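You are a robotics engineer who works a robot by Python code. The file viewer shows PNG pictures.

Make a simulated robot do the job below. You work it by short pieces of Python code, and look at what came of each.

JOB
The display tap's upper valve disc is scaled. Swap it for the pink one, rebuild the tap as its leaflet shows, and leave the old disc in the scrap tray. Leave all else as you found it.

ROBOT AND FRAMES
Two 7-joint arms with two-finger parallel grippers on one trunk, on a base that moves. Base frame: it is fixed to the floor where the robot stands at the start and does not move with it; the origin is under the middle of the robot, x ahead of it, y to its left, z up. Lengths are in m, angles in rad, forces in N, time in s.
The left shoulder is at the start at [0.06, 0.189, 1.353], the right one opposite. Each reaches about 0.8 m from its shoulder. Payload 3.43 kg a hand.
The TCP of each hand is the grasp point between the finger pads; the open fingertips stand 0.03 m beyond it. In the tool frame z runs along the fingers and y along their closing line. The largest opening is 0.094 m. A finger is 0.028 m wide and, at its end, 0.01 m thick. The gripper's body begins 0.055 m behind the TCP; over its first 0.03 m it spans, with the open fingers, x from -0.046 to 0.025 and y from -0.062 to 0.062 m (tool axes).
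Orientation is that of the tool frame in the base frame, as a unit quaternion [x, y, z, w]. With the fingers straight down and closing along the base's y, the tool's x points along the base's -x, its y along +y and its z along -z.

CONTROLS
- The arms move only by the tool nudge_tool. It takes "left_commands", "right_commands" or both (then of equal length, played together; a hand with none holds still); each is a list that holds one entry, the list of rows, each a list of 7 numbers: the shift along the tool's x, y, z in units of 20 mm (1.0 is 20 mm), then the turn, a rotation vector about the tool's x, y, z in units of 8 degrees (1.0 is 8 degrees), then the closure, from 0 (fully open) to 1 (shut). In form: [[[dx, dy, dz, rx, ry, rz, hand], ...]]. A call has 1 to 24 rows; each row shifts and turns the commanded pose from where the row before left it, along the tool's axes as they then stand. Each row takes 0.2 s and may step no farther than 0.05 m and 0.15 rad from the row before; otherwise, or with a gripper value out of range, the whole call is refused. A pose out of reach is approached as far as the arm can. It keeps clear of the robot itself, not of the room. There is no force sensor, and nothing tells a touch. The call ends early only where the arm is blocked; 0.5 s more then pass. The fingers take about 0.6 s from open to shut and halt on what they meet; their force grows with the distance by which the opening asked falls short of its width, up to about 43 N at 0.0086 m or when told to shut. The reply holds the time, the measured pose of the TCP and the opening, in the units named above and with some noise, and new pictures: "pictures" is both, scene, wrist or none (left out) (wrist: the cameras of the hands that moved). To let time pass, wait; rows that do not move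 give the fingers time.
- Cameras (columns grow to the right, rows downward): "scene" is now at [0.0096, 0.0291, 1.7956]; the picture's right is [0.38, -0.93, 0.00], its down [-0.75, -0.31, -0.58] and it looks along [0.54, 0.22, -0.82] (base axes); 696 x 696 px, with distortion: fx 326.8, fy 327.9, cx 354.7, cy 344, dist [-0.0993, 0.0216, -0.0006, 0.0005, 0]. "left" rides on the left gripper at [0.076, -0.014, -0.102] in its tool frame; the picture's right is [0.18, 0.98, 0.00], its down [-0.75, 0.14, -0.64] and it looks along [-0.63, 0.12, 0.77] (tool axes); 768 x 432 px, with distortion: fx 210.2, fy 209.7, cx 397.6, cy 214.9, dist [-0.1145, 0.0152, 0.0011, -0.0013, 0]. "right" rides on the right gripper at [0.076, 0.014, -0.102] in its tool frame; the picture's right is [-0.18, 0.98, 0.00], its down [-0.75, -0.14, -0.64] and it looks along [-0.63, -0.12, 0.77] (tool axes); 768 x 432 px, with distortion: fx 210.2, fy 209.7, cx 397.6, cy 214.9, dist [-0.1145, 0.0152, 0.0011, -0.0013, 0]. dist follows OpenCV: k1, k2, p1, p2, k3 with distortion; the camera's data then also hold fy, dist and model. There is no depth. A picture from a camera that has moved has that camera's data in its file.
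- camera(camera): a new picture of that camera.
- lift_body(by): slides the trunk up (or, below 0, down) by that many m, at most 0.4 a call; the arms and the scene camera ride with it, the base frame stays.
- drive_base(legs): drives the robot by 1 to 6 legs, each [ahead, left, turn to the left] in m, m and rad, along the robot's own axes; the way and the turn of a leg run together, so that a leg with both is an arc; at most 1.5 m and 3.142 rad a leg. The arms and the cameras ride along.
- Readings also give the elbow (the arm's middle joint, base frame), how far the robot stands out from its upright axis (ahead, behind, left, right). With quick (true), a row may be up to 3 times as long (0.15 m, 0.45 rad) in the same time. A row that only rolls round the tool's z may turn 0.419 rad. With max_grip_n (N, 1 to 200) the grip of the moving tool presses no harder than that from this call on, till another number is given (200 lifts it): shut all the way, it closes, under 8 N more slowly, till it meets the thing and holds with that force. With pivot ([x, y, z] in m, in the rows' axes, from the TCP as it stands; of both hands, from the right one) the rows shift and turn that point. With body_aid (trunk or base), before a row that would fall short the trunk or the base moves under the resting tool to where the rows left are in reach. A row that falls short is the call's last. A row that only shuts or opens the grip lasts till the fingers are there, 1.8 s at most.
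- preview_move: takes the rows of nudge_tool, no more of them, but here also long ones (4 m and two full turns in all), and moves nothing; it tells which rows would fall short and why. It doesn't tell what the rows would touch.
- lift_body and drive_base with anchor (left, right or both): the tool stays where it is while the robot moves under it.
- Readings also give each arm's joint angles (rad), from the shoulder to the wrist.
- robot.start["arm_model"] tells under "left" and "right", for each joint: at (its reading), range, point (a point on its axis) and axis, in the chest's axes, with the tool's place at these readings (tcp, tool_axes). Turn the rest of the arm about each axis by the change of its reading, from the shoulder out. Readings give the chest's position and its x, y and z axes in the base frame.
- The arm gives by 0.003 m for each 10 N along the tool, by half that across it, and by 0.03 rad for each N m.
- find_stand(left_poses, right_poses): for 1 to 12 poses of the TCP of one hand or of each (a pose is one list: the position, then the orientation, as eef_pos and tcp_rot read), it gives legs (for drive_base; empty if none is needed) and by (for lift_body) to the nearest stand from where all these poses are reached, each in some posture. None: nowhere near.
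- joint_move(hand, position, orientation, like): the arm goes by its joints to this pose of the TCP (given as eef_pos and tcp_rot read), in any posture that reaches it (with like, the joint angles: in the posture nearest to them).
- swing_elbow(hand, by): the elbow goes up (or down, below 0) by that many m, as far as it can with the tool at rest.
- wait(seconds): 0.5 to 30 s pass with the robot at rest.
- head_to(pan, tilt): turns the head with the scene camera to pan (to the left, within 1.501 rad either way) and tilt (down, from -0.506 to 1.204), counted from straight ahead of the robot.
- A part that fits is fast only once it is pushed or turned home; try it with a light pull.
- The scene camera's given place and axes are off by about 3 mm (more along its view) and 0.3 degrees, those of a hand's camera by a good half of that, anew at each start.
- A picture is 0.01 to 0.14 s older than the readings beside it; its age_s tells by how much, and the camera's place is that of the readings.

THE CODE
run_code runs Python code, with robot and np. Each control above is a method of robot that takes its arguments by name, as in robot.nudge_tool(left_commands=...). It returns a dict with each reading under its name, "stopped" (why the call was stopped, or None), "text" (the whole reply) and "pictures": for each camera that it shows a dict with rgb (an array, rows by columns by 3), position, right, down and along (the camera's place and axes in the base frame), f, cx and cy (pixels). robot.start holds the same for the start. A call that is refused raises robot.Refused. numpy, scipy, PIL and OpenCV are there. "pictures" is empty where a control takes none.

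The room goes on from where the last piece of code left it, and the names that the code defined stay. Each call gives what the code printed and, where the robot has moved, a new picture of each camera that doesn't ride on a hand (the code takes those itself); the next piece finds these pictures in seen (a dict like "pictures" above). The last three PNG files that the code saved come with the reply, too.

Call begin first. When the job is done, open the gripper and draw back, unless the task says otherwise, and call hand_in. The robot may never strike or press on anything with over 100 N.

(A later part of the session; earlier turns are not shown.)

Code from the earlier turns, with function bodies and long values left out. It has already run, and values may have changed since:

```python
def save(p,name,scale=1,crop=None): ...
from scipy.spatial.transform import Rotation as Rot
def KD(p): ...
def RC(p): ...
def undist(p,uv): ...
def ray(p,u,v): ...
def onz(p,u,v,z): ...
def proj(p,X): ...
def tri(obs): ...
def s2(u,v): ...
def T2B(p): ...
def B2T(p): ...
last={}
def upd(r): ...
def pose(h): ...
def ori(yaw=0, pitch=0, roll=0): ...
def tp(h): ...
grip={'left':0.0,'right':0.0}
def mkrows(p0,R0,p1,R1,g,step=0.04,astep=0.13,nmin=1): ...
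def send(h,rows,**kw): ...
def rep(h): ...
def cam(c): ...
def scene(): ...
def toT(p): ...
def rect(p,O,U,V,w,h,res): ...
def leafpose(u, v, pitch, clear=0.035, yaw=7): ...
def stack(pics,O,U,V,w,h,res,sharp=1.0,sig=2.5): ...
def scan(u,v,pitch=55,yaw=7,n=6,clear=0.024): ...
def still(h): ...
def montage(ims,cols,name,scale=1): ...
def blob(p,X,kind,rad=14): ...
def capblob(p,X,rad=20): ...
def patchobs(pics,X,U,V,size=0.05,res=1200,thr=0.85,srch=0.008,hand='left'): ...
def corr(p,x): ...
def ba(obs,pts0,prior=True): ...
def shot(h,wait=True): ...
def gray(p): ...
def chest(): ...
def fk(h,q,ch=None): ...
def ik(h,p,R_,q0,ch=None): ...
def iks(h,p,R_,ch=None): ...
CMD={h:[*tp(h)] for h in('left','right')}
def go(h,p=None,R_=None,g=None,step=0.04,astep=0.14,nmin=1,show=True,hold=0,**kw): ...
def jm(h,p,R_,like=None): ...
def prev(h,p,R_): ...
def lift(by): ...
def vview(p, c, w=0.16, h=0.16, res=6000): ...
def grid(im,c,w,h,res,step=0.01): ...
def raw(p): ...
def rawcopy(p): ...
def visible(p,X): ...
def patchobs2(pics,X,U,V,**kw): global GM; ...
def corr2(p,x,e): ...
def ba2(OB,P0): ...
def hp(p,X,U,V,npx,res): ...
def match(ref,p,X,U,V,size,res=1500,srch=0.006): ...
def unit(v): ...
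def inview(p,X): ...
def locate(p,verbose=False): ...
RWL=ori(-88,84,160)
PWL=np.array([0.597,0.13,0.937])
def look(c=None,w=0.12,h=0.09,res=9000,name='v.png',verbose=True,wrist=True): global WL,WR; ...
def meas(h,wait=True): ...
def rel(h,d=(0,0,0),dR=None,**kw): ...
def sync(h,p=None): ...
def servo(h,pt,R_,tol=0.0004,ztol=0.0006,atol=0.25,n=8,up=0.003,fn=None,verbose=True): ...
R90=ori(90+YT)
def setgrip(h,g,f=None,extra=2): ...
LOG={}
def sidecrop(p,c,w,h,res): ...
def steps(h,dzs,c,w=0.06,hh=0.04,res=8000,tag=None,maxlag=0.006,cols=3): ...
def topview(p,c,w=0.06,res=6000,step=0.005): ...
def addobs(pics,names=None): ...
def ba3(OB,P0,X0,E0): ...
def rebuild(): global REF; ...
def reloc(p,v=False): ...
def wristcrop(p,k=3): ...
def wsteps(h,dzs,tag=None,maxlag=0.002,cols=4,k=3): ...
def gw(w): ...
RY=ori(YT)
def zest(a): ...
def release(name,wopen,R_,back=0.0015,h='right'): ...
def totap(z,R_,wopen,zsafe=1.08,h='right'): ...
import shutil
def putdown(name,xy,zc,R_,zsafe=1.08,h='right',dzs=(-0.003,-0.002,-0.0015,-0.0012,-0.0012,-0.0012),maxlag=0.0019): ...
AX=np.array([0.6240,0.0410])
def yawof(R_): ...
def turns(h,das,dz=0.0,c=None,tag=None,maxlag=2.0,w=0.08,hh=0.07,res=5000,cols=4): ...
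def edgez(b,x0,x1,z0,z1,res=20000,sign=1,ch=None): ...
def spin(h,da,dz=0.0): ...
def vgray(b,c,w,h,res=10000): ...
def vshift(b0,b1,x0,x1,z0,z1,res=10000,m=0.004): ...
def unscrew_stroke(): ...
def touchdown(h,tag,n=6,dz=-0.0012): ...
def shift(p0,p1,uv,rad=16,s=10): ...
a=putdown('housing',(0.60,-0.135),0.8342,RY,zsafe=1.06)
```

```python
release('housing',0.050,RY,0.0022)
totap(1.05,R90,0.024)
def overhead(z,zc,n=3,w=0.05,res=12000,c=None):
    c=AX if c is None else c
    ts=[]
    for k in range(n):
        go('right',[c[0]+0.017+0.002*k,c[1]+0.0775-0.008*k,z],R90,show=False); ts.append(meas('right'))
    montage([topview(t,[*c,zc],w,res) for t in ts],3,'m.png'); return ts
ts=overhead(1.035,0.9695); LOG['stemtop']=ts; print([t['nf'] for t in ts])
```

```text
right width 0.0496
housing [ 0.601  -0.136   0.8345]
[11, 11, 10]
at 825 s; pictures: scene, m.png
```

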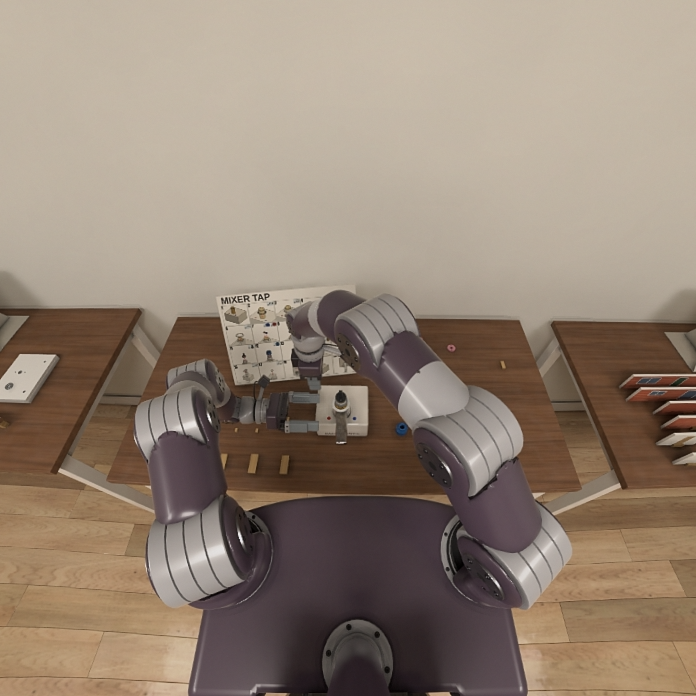

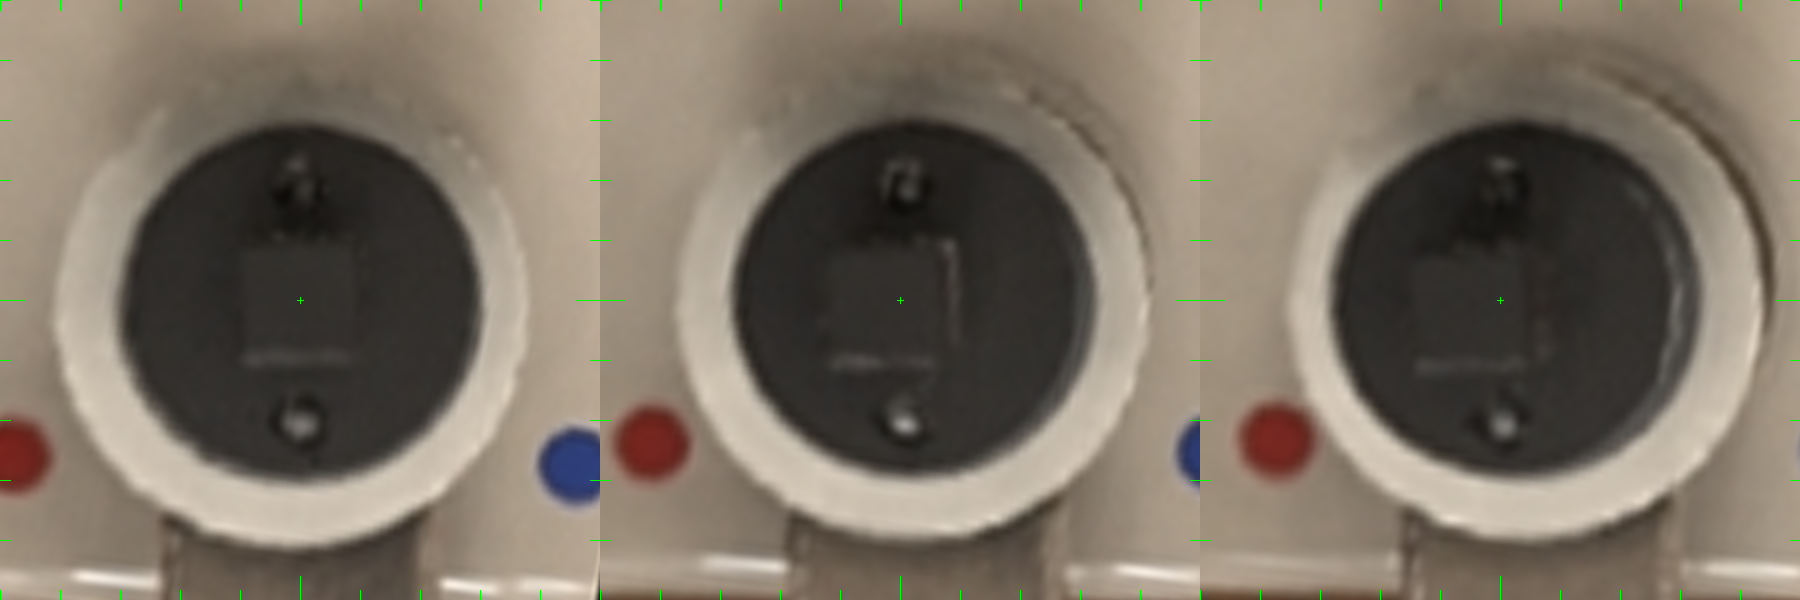

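```python
AS=np.array([0.6238,0.0410])
go('right',[*AS,1.045],R90,show=False); go('right',[*AS,1.045],RY,show=False); sync('right')
servo('right',[*AS,1.035],RY,tol=0.001,ztol=0.002,n=3)
go('right',[*AS,1.008],RY,show=False)
servo('right',[*AS,1.005],RY,tol=0.0004,ztol=0.001,n=8)
setgrip('right',1.0,20,5)
look([*AX,0.968],0.06,0.06,12000); LOG['stem']=[(WR,WL)]
```

```text
servo 0 e [ -0.35  -0.17 -10.6 ] deg [-0.02 -0.19 -0.35] nf 7
  servo 1 e [0.24 0.98 0.43] deg [-0.47  0.24  0.12] nf 6
  servo 2 e [ 0.55 -0.   -0.08] deg [0.16 0.33 0.12] nf 7
  servo 0 e [ 0.48 -0.12 -3.03] deg [0.31 0.06 0.17] nf 6
  servo 1 e [-0.32 -0.13 -0.73] deg [ 0.39  0.1  -0.33] nf 6
  servo 2 e [-0.52 -0.92  0.74] deg [-0.12 -0.07  0.13] nf 6
  servo 3 e [-0.41  0.25 -0.44] deg [-0.11 -0.05  0.16] nf 6
  servo 4 e [ 0.59  0.22 -0.02] deg [-0.06 -0.    0.14] nf 6
  servo 5 e [0.2  0.14 0.31] deg [-0.07  0.    0.13] nf 6
right width 0.008
['l30', 'l40', 'red'] off [ 0.8  -0.09  0.37  0.03  0.16  0.28] sd [0.22 0.22 0.21] rms 0.084
['blue', 'l00', 'l01', 'l02', 'rbar', 'red'] off [-1.02 -0.41  0.35 -0.38  0.41 -0.46] sd [0.19 0.2  0.19] rms 0.08000000000000002
right vp [0.6242 0.0409 1.0049] read [0.6236 0.0398 1.0051] cmd [0.6238 0.041  1.005 ] w 0.008
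at 844 s; pictures: scene, v.png
```

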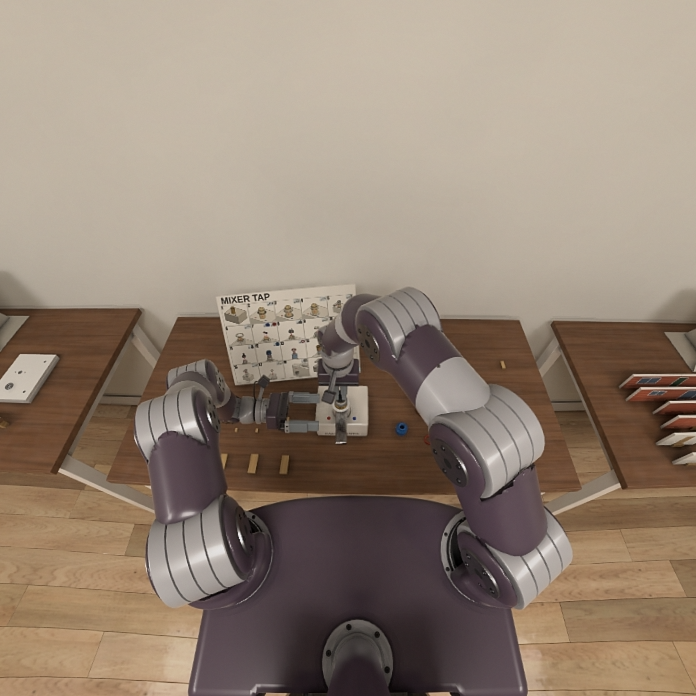

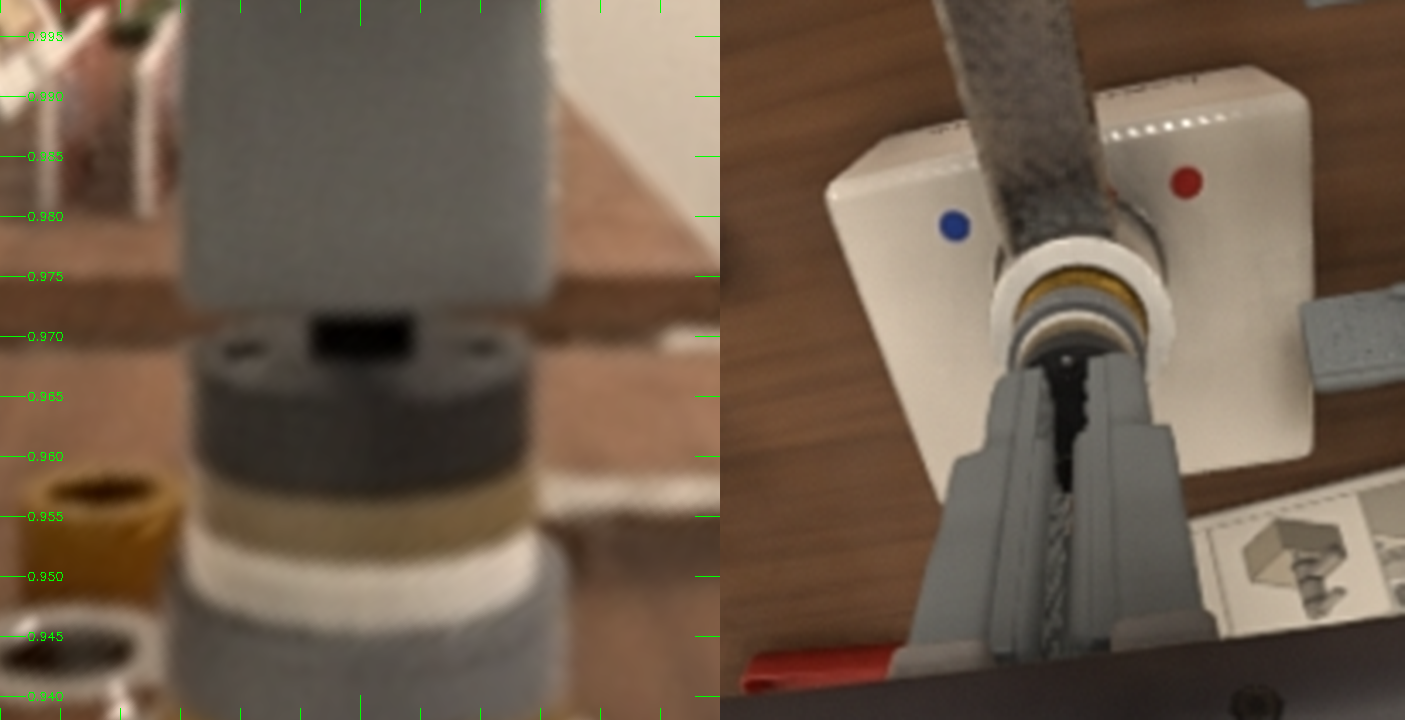

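```python
steps('right',[0.002,0.002],[*AX,0.962],w=0.05,hh=0.05,res=10000,tag='stem',maxlag=0.003,cols=3)
```

```text
cmd z 1.0070 vp [0.624  0.0407 1.0062] lag [-0.2  0.3  0.8] w 0.008 tilt [-0.08  0.26  0.19]
cmd z 1.0090 vp [0.6232 0.0408 1.008 ] lag [0.6 0.2 1. ] w 0.008 tilt [-0.12  0.3   0.21]
at 846 s; pictures: scene, m.png
```

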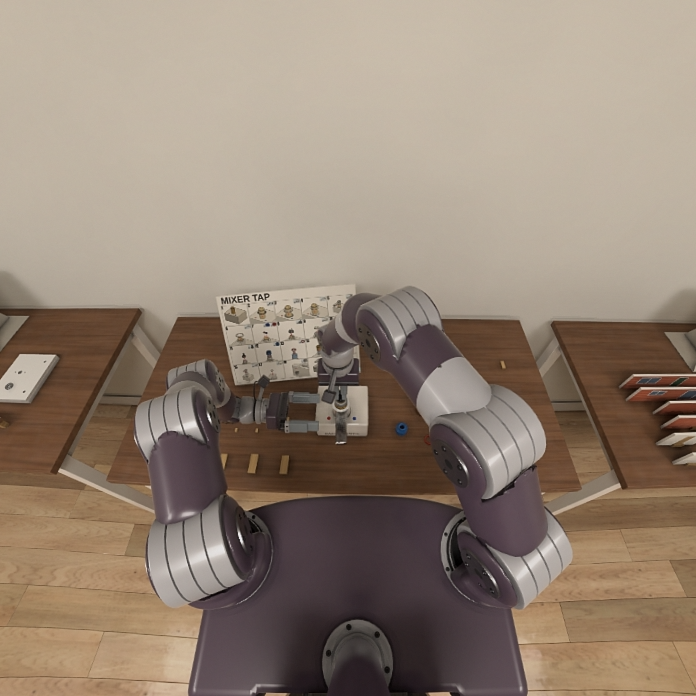

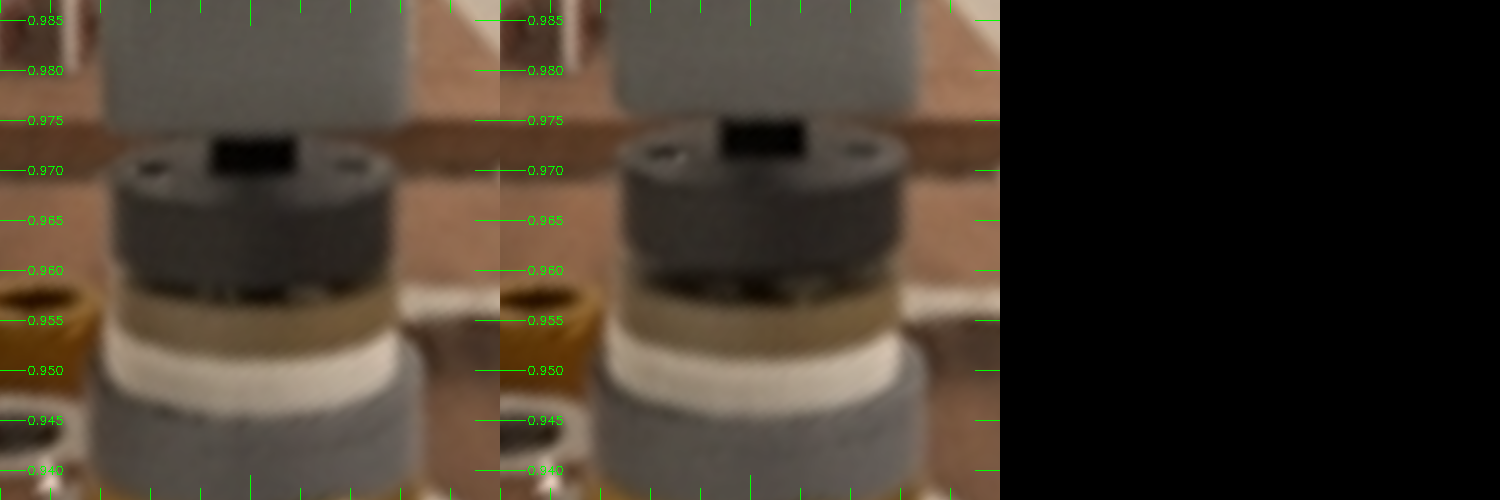

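```python
rel('right',(0.0004,0,0))
steps('right',[0.003,0.003,0.004,0.008],[*AX,0.967],w=0.05,hh=0.06,res=9000,tag='stem',maxlag=0.003,cols=4)
```

```text
cmd z 1.0120 vp [0.6243 0.041  1.0118] lag [-0.1  0.   0.2] w 0.008 tilt [-0.13  0.28  0.18]
cmd z 1.0150 vp [0.6244 0.0414 1.0144] lag [-0.2 -0.4  0.6] w 0.008 tilt [-0.1   0.27  0.21]
cmd z 1.0190 vp [0.6238 0.0414 1.019 ] lag [ 0.4 -0.4 -0. ] w 0.008 tilt [-0.07  0.28  0.2 ]
cmd z 1.0270 vp [0.6241 0.0414 1.0265] lag [ 0.1 -0.4  0.5] w 0.008 tilt [-0.06  0.32  0.23]
at 851 s; pictures: scene, m.png
```

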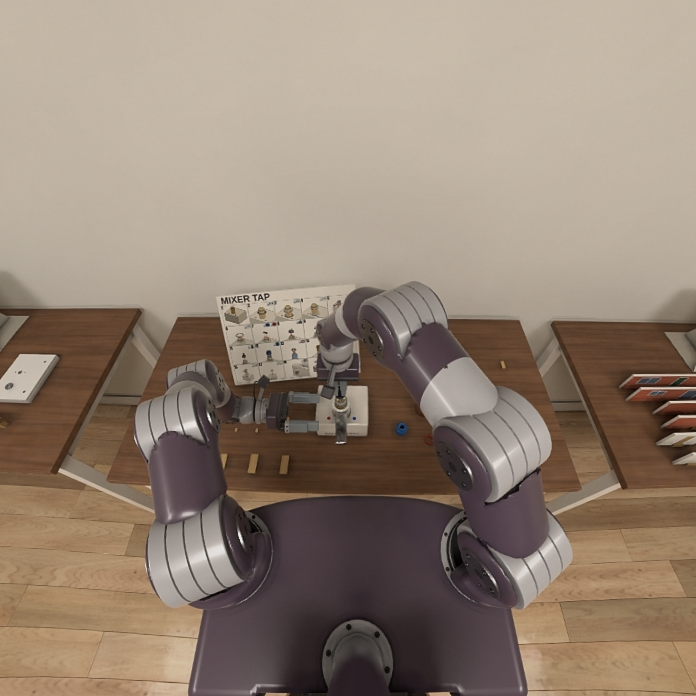

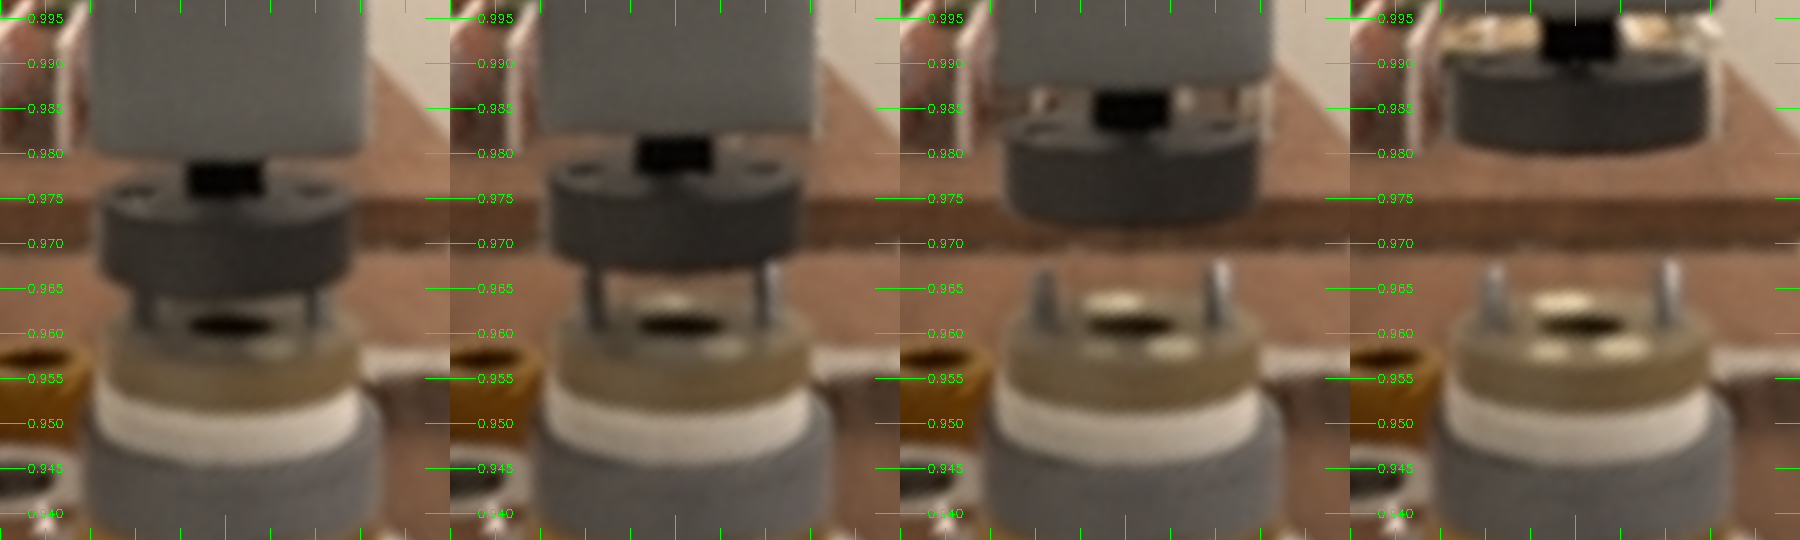

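```python
a=putdown('stem',(0.515,-0.165),0.8436,RY,zsafe=1.06)
```

```text
servo 0 e [-0.71 -1.72 -1.41] deg [0.06 0.2  0.32] nf 3
  servo 1 e [ 0.51 -1.35 -0.74] deg [ 0.06  0.21 -0.21] nf 3
cmd z 0.8466 vp [ 0.5152 -0.163   0.8471] read [ 0.5151 -0.1624  0.848 ] lag [-0.2 -2.  -0.5] nf 3 w 0.008 tilt [-0.1  -0.33  0.22]
cmd z 0.8446 vp [ 0.515  -0.163   0.8452] read [ 0.5149 -0.1625  0.8448] lag [-0.  -2.  -0.6] nf 3 w 0.008 tilt [-0.12 -0.14  0.21]
cmd z 0.8431 vp [ 0.5148 -0.1624  0.8447] read [ 0.5141 -0.1628  0.8446] lag [ 0.2 -2.6 -1.6] nf 3 w 0.008 tilt [-0.16 -0.16  0.14]
cmd z 0.8419 vp [ 0.5147 -0.1634  0.8437] read [ 0.5135 -0.163   0.8443] lag [ 0.3 -1.6 -1.8] nf 3 w 0.008 tilt [-0.11 -0.17  0.2 ]
right at [ 0.5134 -0.1633  0.8443] err mm [-1.6  1.7  3.6] deg [-0.13 -0.1   0.21] w 0.008
cmd z 0.8407 vp [ 0.5147 -0.1638  0.8437] read [ 0.5135 -0.1634  0.8443] lag [ 0.3 -1.2 -3. ] nf 3 w 0.008 tilt [-0.11 -0.12  0.17]
lag limit
at 865 s; pictures: scene, m.png
```

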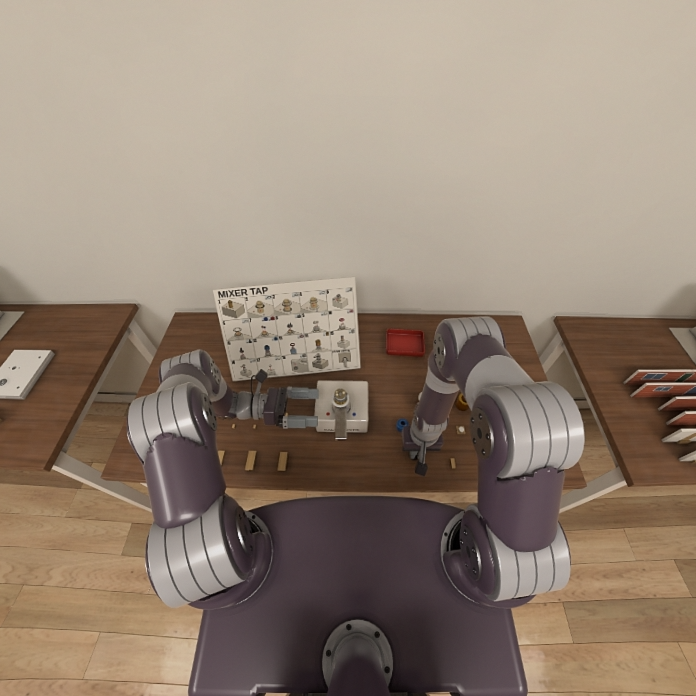

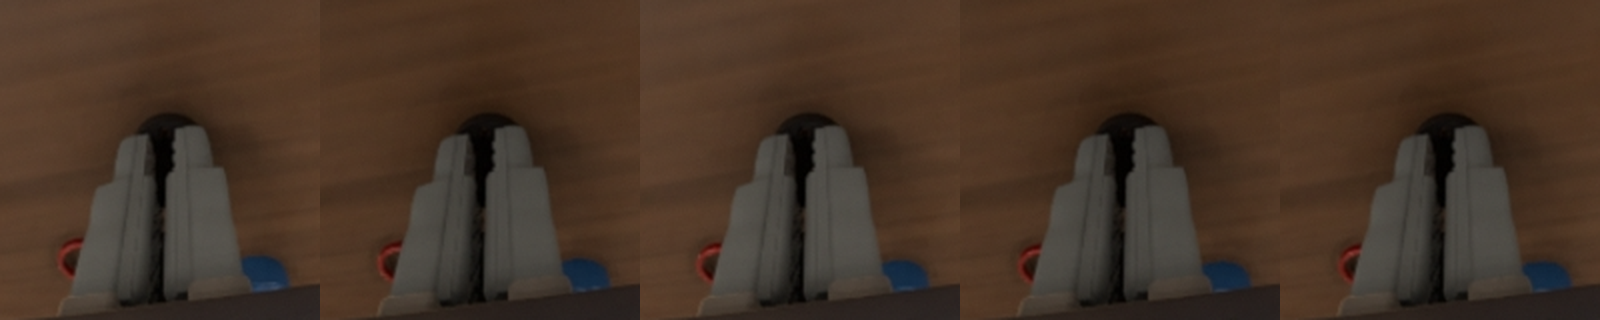

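```python
release('stem',0.024,RY,0.0022); shutil.copy('m.png','r.png')
totap(1.04,R90,0.044)
def overhead(z,zc,n=3,w=0.05,res=12000,c=None):
    c=AX if c is None else c
    ts=[]
    for k in range(n):
        go('right',[c[0]+0.017+0.002*k,c[1]+0.0775-0.008*k,z],R90,show=False); ts.append(meas('right'))
    montage([topview(t,[*c,zc],w,res) for t in ts],3,'m.png'); return ts
go('right',[AX[0]+0.017,AX[1]+0.0775,1.04],R90,show=False)
ts=overhead(1.012,0.961); LOG['oldtop']=ts; print([t['nf'] for t in ts])
```

```text
right width 0.024
stem [ 0.5145 -0.1632  0.8439]
[10, 9, 8]
at 881 s; pictures: scene, r.png, m.png
```

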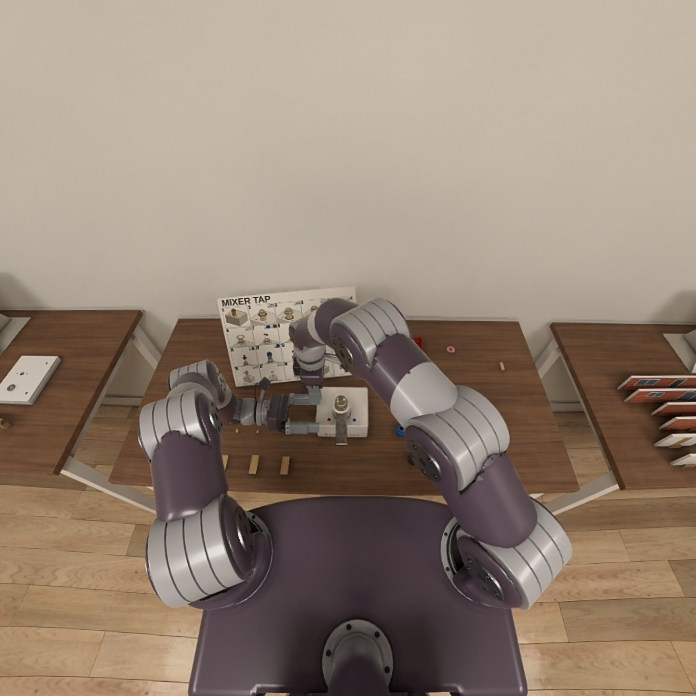

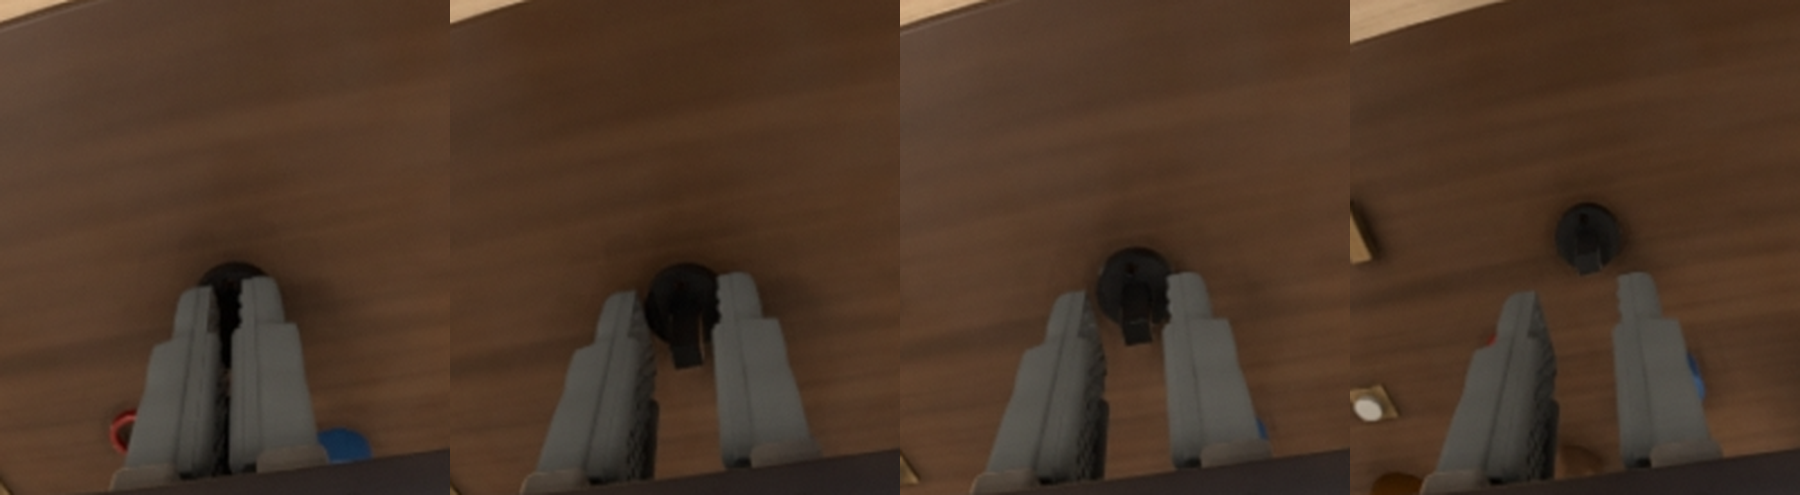

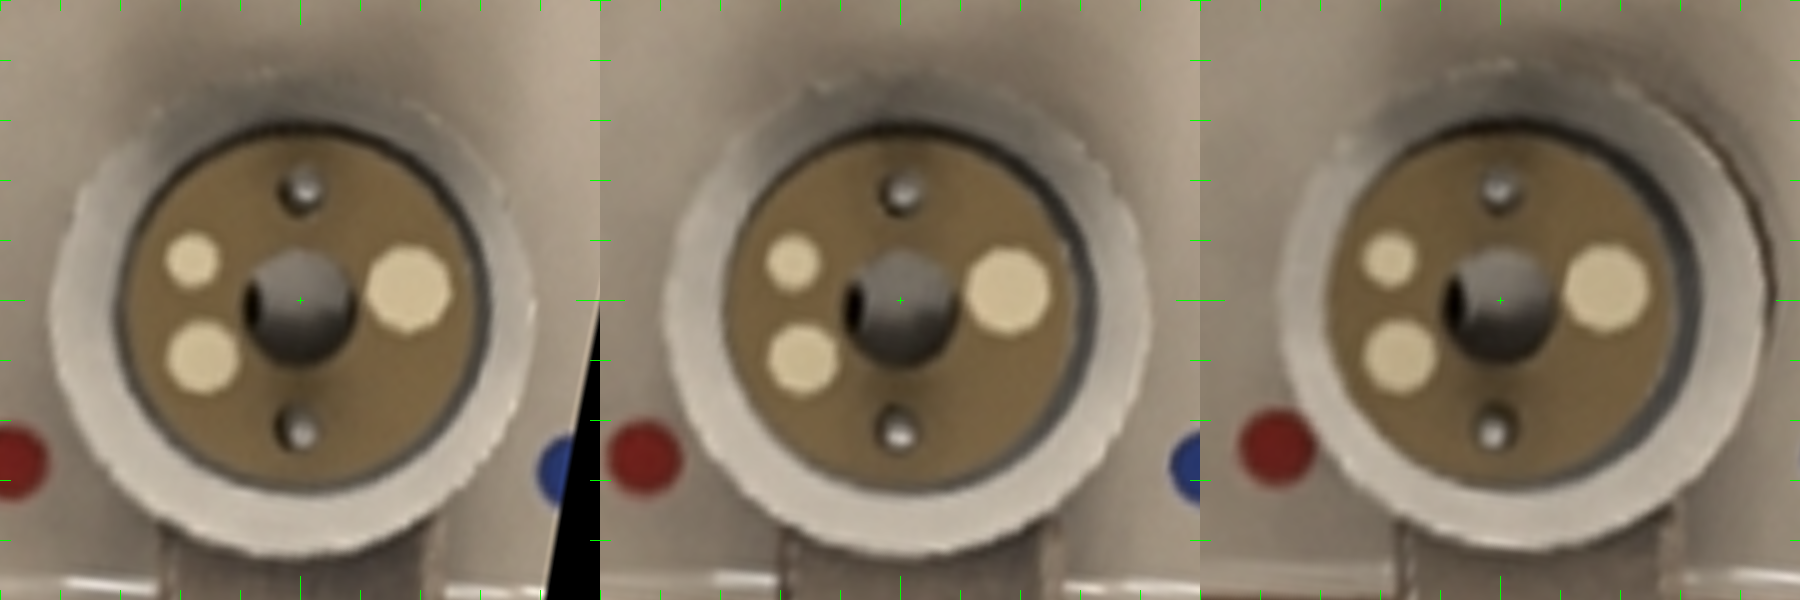

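```python
AD=np.array([0.6233,0.0411])
go('right',[*AD,1.012],R90,show=False); sync('right')
go('right',[*AD,0.992],R90,show=False)
servo('right',[*AD,0.9870],R90,tol=0.0004,ztol=0.0003,n=12)
look([*AX,0.958],0.06,0.04,15000)
```

```text
servo 0 e [-0.5  -1.14 -4.71] deg [0.18 0.14 0.39] nf 9
  servo 1 e [-0.35  0.35 -0.46] deg [ 0.23 -0.36 -0.1 ] nf 9
  servo 2 e [ 0.04  1.04 -0.13] deg [-0.25  0.06 -0.15] nf 9
  servo 3 e [ 0.42 -0.1  -0.54] deg [-0.13  0.02 -0.14] nf 9
  servo 4 e [-0.82  0.55 -0.13] deg [ 0.17 -0.06  0.13] nf 9
  servo 5 e [-0.13 -0.13  0.55] deg [0.2  0.   0.18] nf 9
  servo 6 e [-0.19 -0.57 -0.96] deg [0.18 0.   0.17] nf 9
  servo 7 e [-0.12  0.35  0.82] deg [-0.28 -0.01  0.2 ] nf 9
  servo 8 e [ 0.34  0.4  -0.8 ] deg [-0.21 -0.16 -0.34] nf 9
  servo 9 e [ 0.52  0.27 -0.39] deg [-0.16  0.31  0.16] nf 9
  servo 10 e [ 0.17 -1.42  0.25] deg [ 0.24  0.26 -0.07] nf 9
  servo 11 e [-1.29  0.32 -0.37] deg [ 0.22 -0.39 -0.15] nf 9
['l30', 'l40', 'red'] off [ 0.86 -0.15  0.36  0.04  0.18  0.31] sd [0.22 0.22 0.21] rms 0.096
['blue', 'l23', 'l30', 'l31', 'l32', 'l33', 'l40', 'l41', 'l42'] off [-0.51 -0.37 -0.18 -0.65 -0.15  0.77] sd [0.2 0.2 0.2] rms 0.11000000000000001
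right vp [0.6246 0.0408 0.9874] read [0.6249 0.0411 0.986 ] cmd [0.6233 0.0411 0.987 ] w 0.044
at 900 s; pictures: scene, v.png
```

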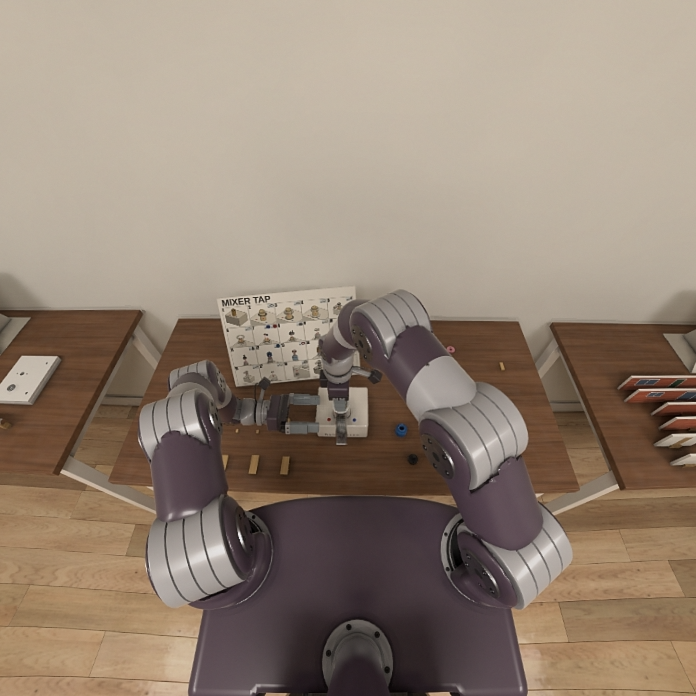

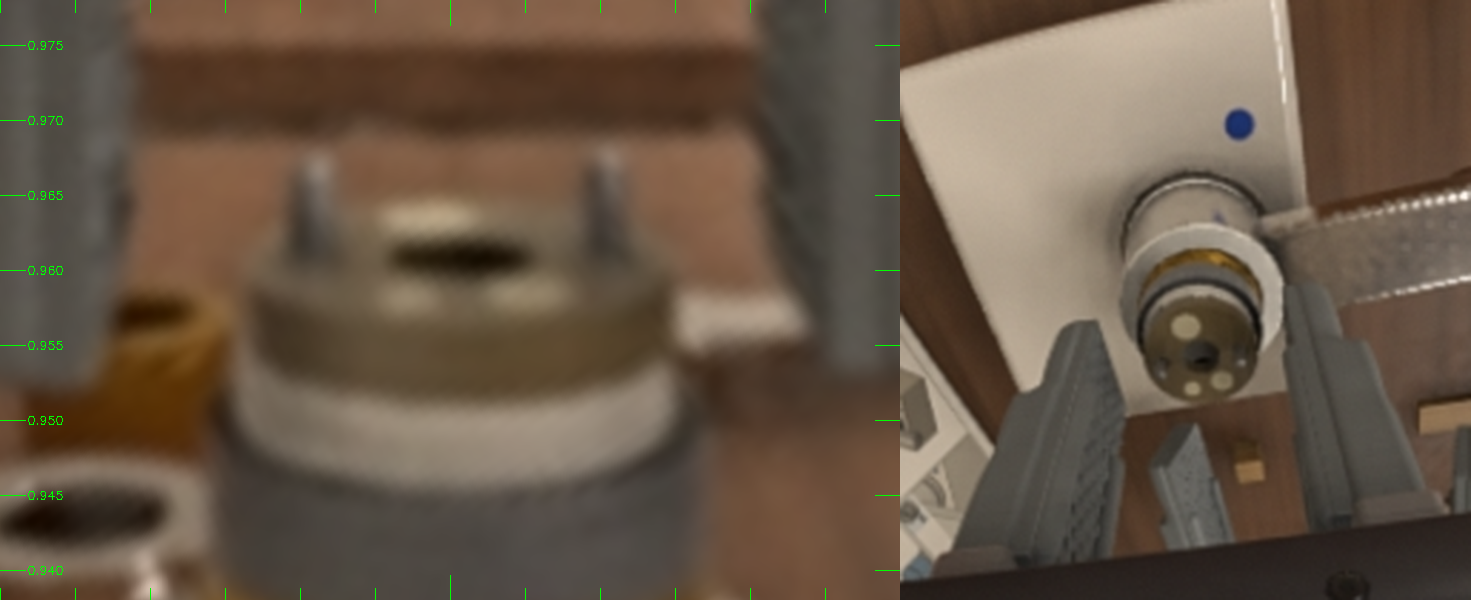

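```python
def servo(h,pt,R_,tol=0.0004,ztol=0.0006,atol=0.4,n=8,up=0.002,fn=None,verbose=True):
    pt=np.array(pt,float); k=0
    for i in range(n):
        p=meas(h); e=(pt-p['vp']) if fn is None else fn(p); rv=Rot.from_matrix(R_@p['vR'].T).as_rotvec()
        ok=np.linalg.norm(e[:2])<tol and abs(e[2])<ztol and np.degrees(np.linalg.norm(rv[:2]))<atol and abs(np.degrees(rv[2]))<1.5*atol
        if verbose or ok or i==n-1: print('  servo',i,'e',(e*1e3).round(2),'deg',np.degrees(rv).round(2),'nf',p['nf'],'OK' if ok else '')
        if ok or i==n-1: break
        k=0 if np.linalg.norm(e)>0.002 else k+1
        g=1.0 if k==0 else max(0.25,1/(k+1))
        p0,R0=CMD[h]; p1=p0+g*e; R1=Rot.from_rotvec(rv*(1 if np.linalg.norm(rv)>0.012 else min(g,0.35))).as_matrix()@R0; pm=p1+[0,0,up]
        send(h,mkrows(p0,R0,pm,R1,grip[h])+mkrows(pm,R1,p1,R1,grip[h],nmin=2)); CMD[h]=[p1,R1]
    CMD[h]=[p['vp']+e,R_.copy()]; p['ok']=ok
    return p
p=servo('right',[*AD,0.9870],R90,tol=0.0005,ztol=0.0004,n=14)
if p['ok']:
    setgrip('right',1.0,16,4)
look([*AX,0.958],0.06,0.04,15000); LOG['old']=[(WR,WL)]
```

```text
servo 0 e [-1.25  0.33 -0.35] deg [ 0.22 -0.39 -0.14] nf 9 
  servo 1 e [0.62 0.18 0.45] deg [-0.15  0.12 -0.08] nf 9 
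  servo 2 e [ 0.51  0.46 -0.37] deg [-0.26  0.12 -0.14] nf 9 
  servo 3 e [0.29 0.6  0.04] deg [-0.21  0.07 -0.17] nf 9 
  servo 4 e [ 0.19 -0.23  0.17] deg [-0.14  0.07 -0.11] nf 9 OK
right width 0.0283
['l30', 'l40', 'red'] off [ 0.8  -0.1   0.37  0.04  0.17  0.28] sd [0.22 0.22 0.21] rms 0.08800000000000001
['blue', 'l23', 'l30', 'l31', 'l32', 'l33', 'l40', 'l41', 'l42'] off [-0.34 -0.62  1.23 -0.39 -0.26  0.63] sd [0.2  0.19 0.21] rms 0.10400000000000001
right vp [0.6229 0.0415 0.9872] read [0.6218 0.0421 0.9876] cmd [0.6233 0.0411 0.987 ] w 0.0283
at 909 s; pictures: scene, v.png
```

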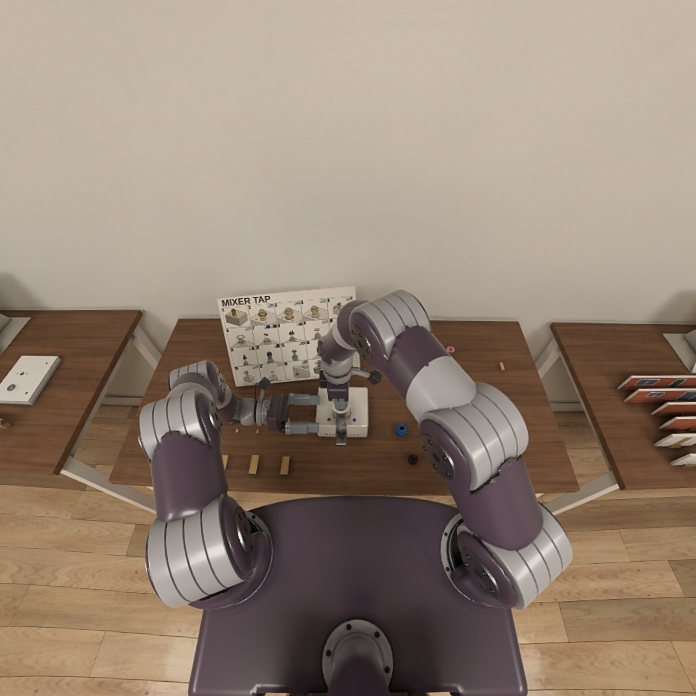

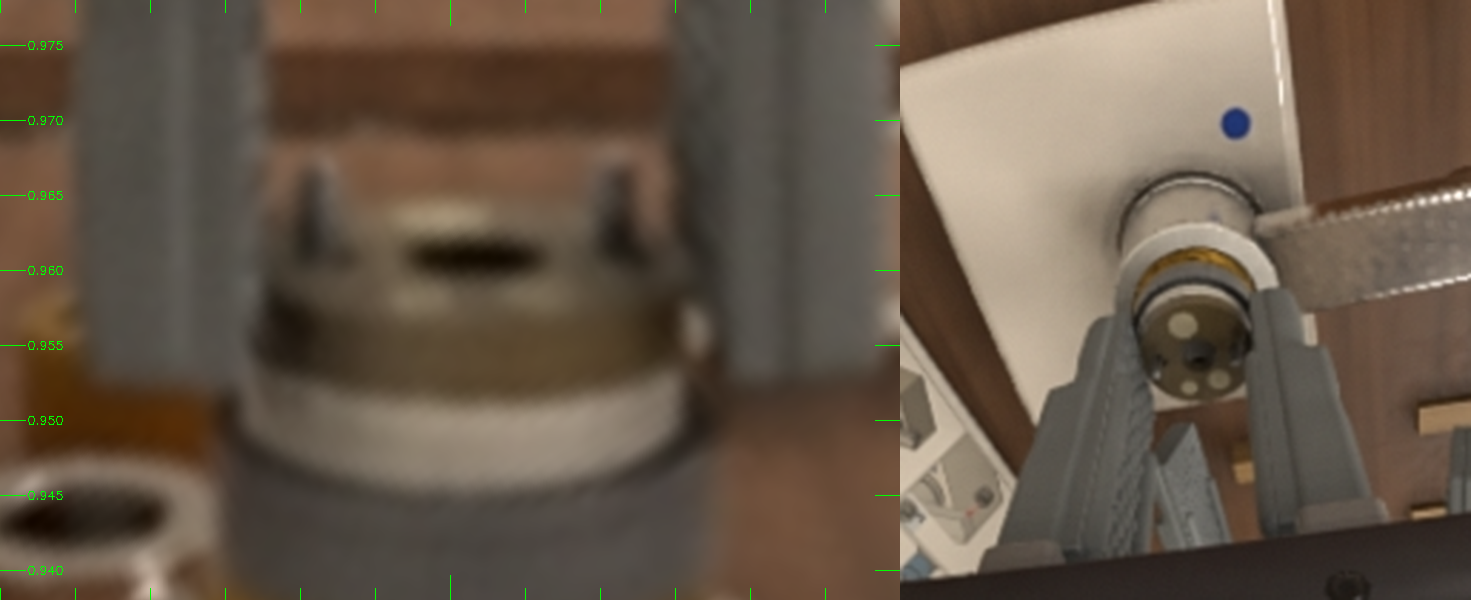

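```python
rel('right',(0.0007,-0.0002,0))
steps('right',[0.002,0.002],[*AX,0.958],w=0.05,hh=0.045,res=11000,tag='old',maxlag=0.003,cols=3)
```

```text
cmd z 0.9890 vp [0.6241 0.0412 0.988 ] lag [-0.1 -0.3  1. ] w 0.0283 tilt [-0.04  0.18  0.15]
cmd z 0.9910 vp [0.6242 0.041  0.9903] lag [-0.2 -0.1  0.7] w 0.0283 tilt [-0.02  0.22  0.19]
at 912 s; pictures: scene, m.png
```

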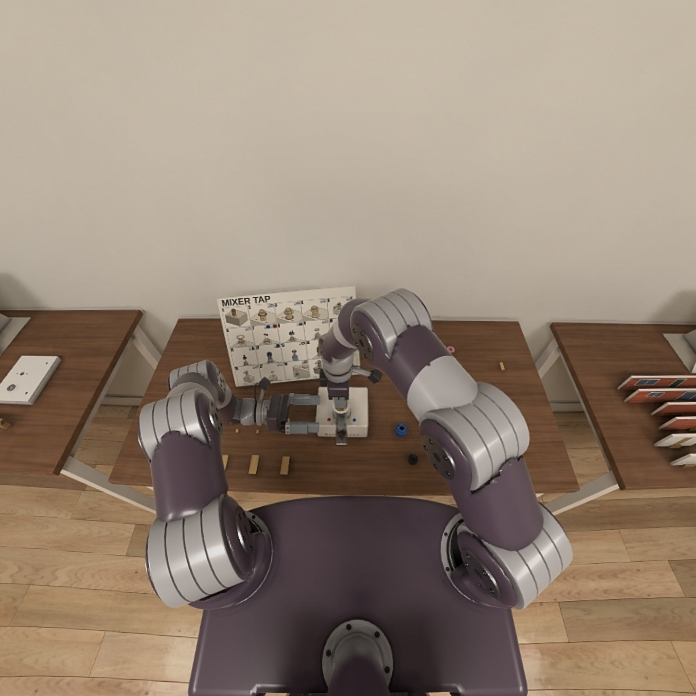

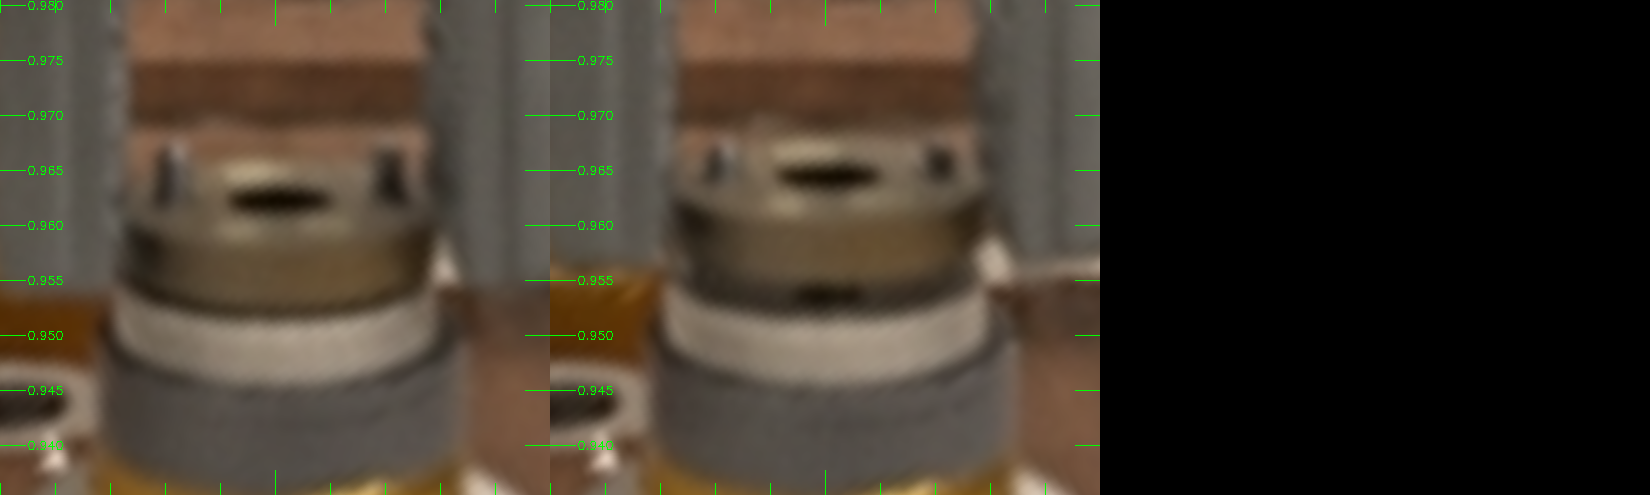

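```python
rel('right',(-0.0003,0,0))
steps('right',[0.003,0.003,0.003,0.008],[*AX,0.962],w=0.05,hh=0.055,res=9000,tag='old',maxlag=0.003,cols=4); shutil.copy('m.png','v.png')
go('right',[*AX,1.02],R90,show=False)
ts=overhead(1.016,0.968); LOG['pinstop']=ts; print([t['nf'] for t in ts])
```

```text
cmd z 0.9940 vp [0.6232 0.0412 0.9933] lag [ 0.5 -0.3  0.7] w 0.0283 tilt [-0.11  0.24  0.16]
cmd z 0.9970 vp [0.6234 0.041  0.9963] lag [ 0.3 -0.1  0.7] w 0.0283 tilt [-0.13  0.3   0.19]
cmd z 1.0000 vp [0.6232 0.0412 0.9993] lag [ 0.5 -0.3  0.7] w 0.0283 tilt [-0.21 -0.09  0.18]
cmd z 1.0080 vp [0.6235 0.0412 1.0073] lag [ 0.2 -0.3  0.7] w 0.0283 tilt [-0.18 -0.04  0.18]
[10, 8, 10]
at 924 s; pictures: scene, v.png, m.png
```

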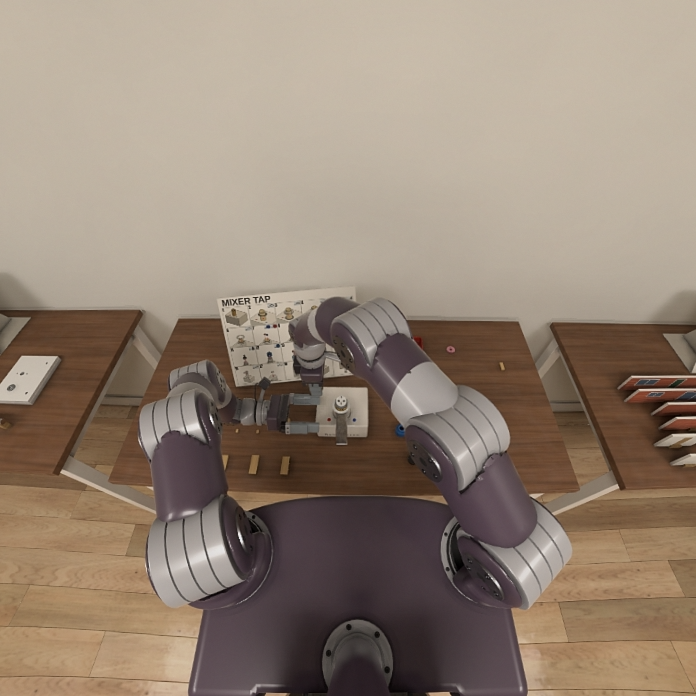

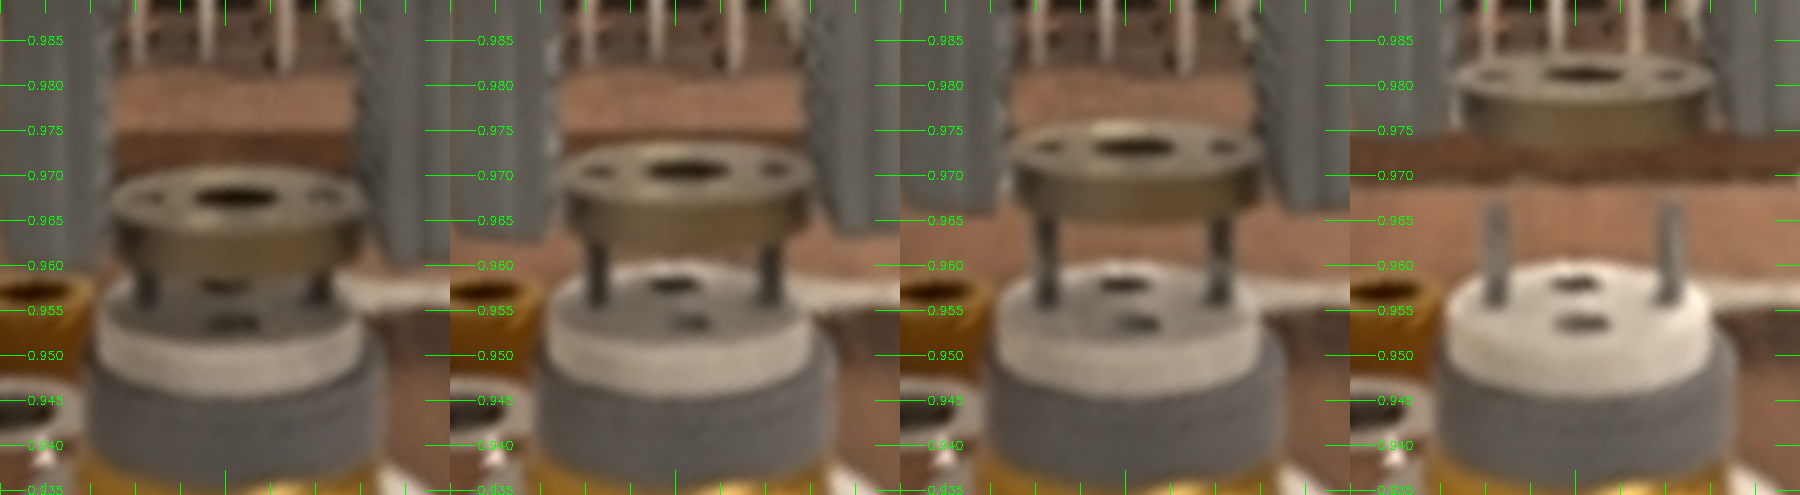

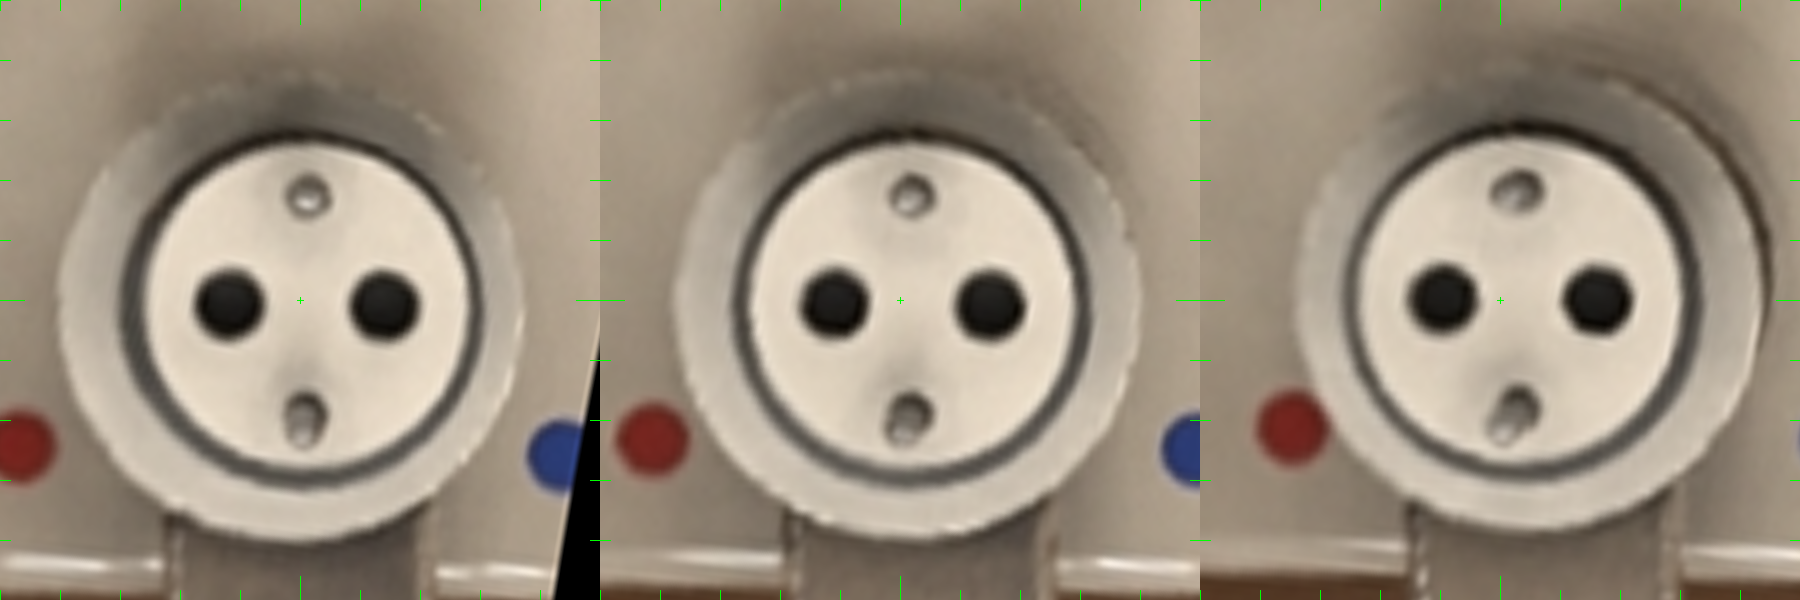

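```python
def onb(p,u,v,b):
    o,d=ray(p,u,v); return o+d*(b-o[1])/d[1]
WLx=meas('left'); save(WLx,'l.png',1.5)
WRx=meas('right',False); save(WRx,'r.png',1.5)
print(last['chest position'],last['robot x, y, heading'],last['stands out'])
S3=scene()
print('tray',onz(S3,405,347,0.81),'pink',onz(S3,451,349.5,0.805))
go('right',[0.62,0.0,1.06],R90,show=False)
go('right',[0.62,-0.25,1.06],R90,show=False)
t=meas('right'); save(t,'r2.png',1.5); LOG['col']=[WLx,WRx,t]
```

```text
[0.1729, 0.0537, 1.2893] [0.1674, 0.0531, 0.29] [0.523, 0.255, 0.374, 0.279]
tray [ 0.9141 -0.1793  0.81  ] pink [ 0.9066 -0.3465  0.805 ]
at 928 s; pictures: scene, l.png, r.png, r2.png
```

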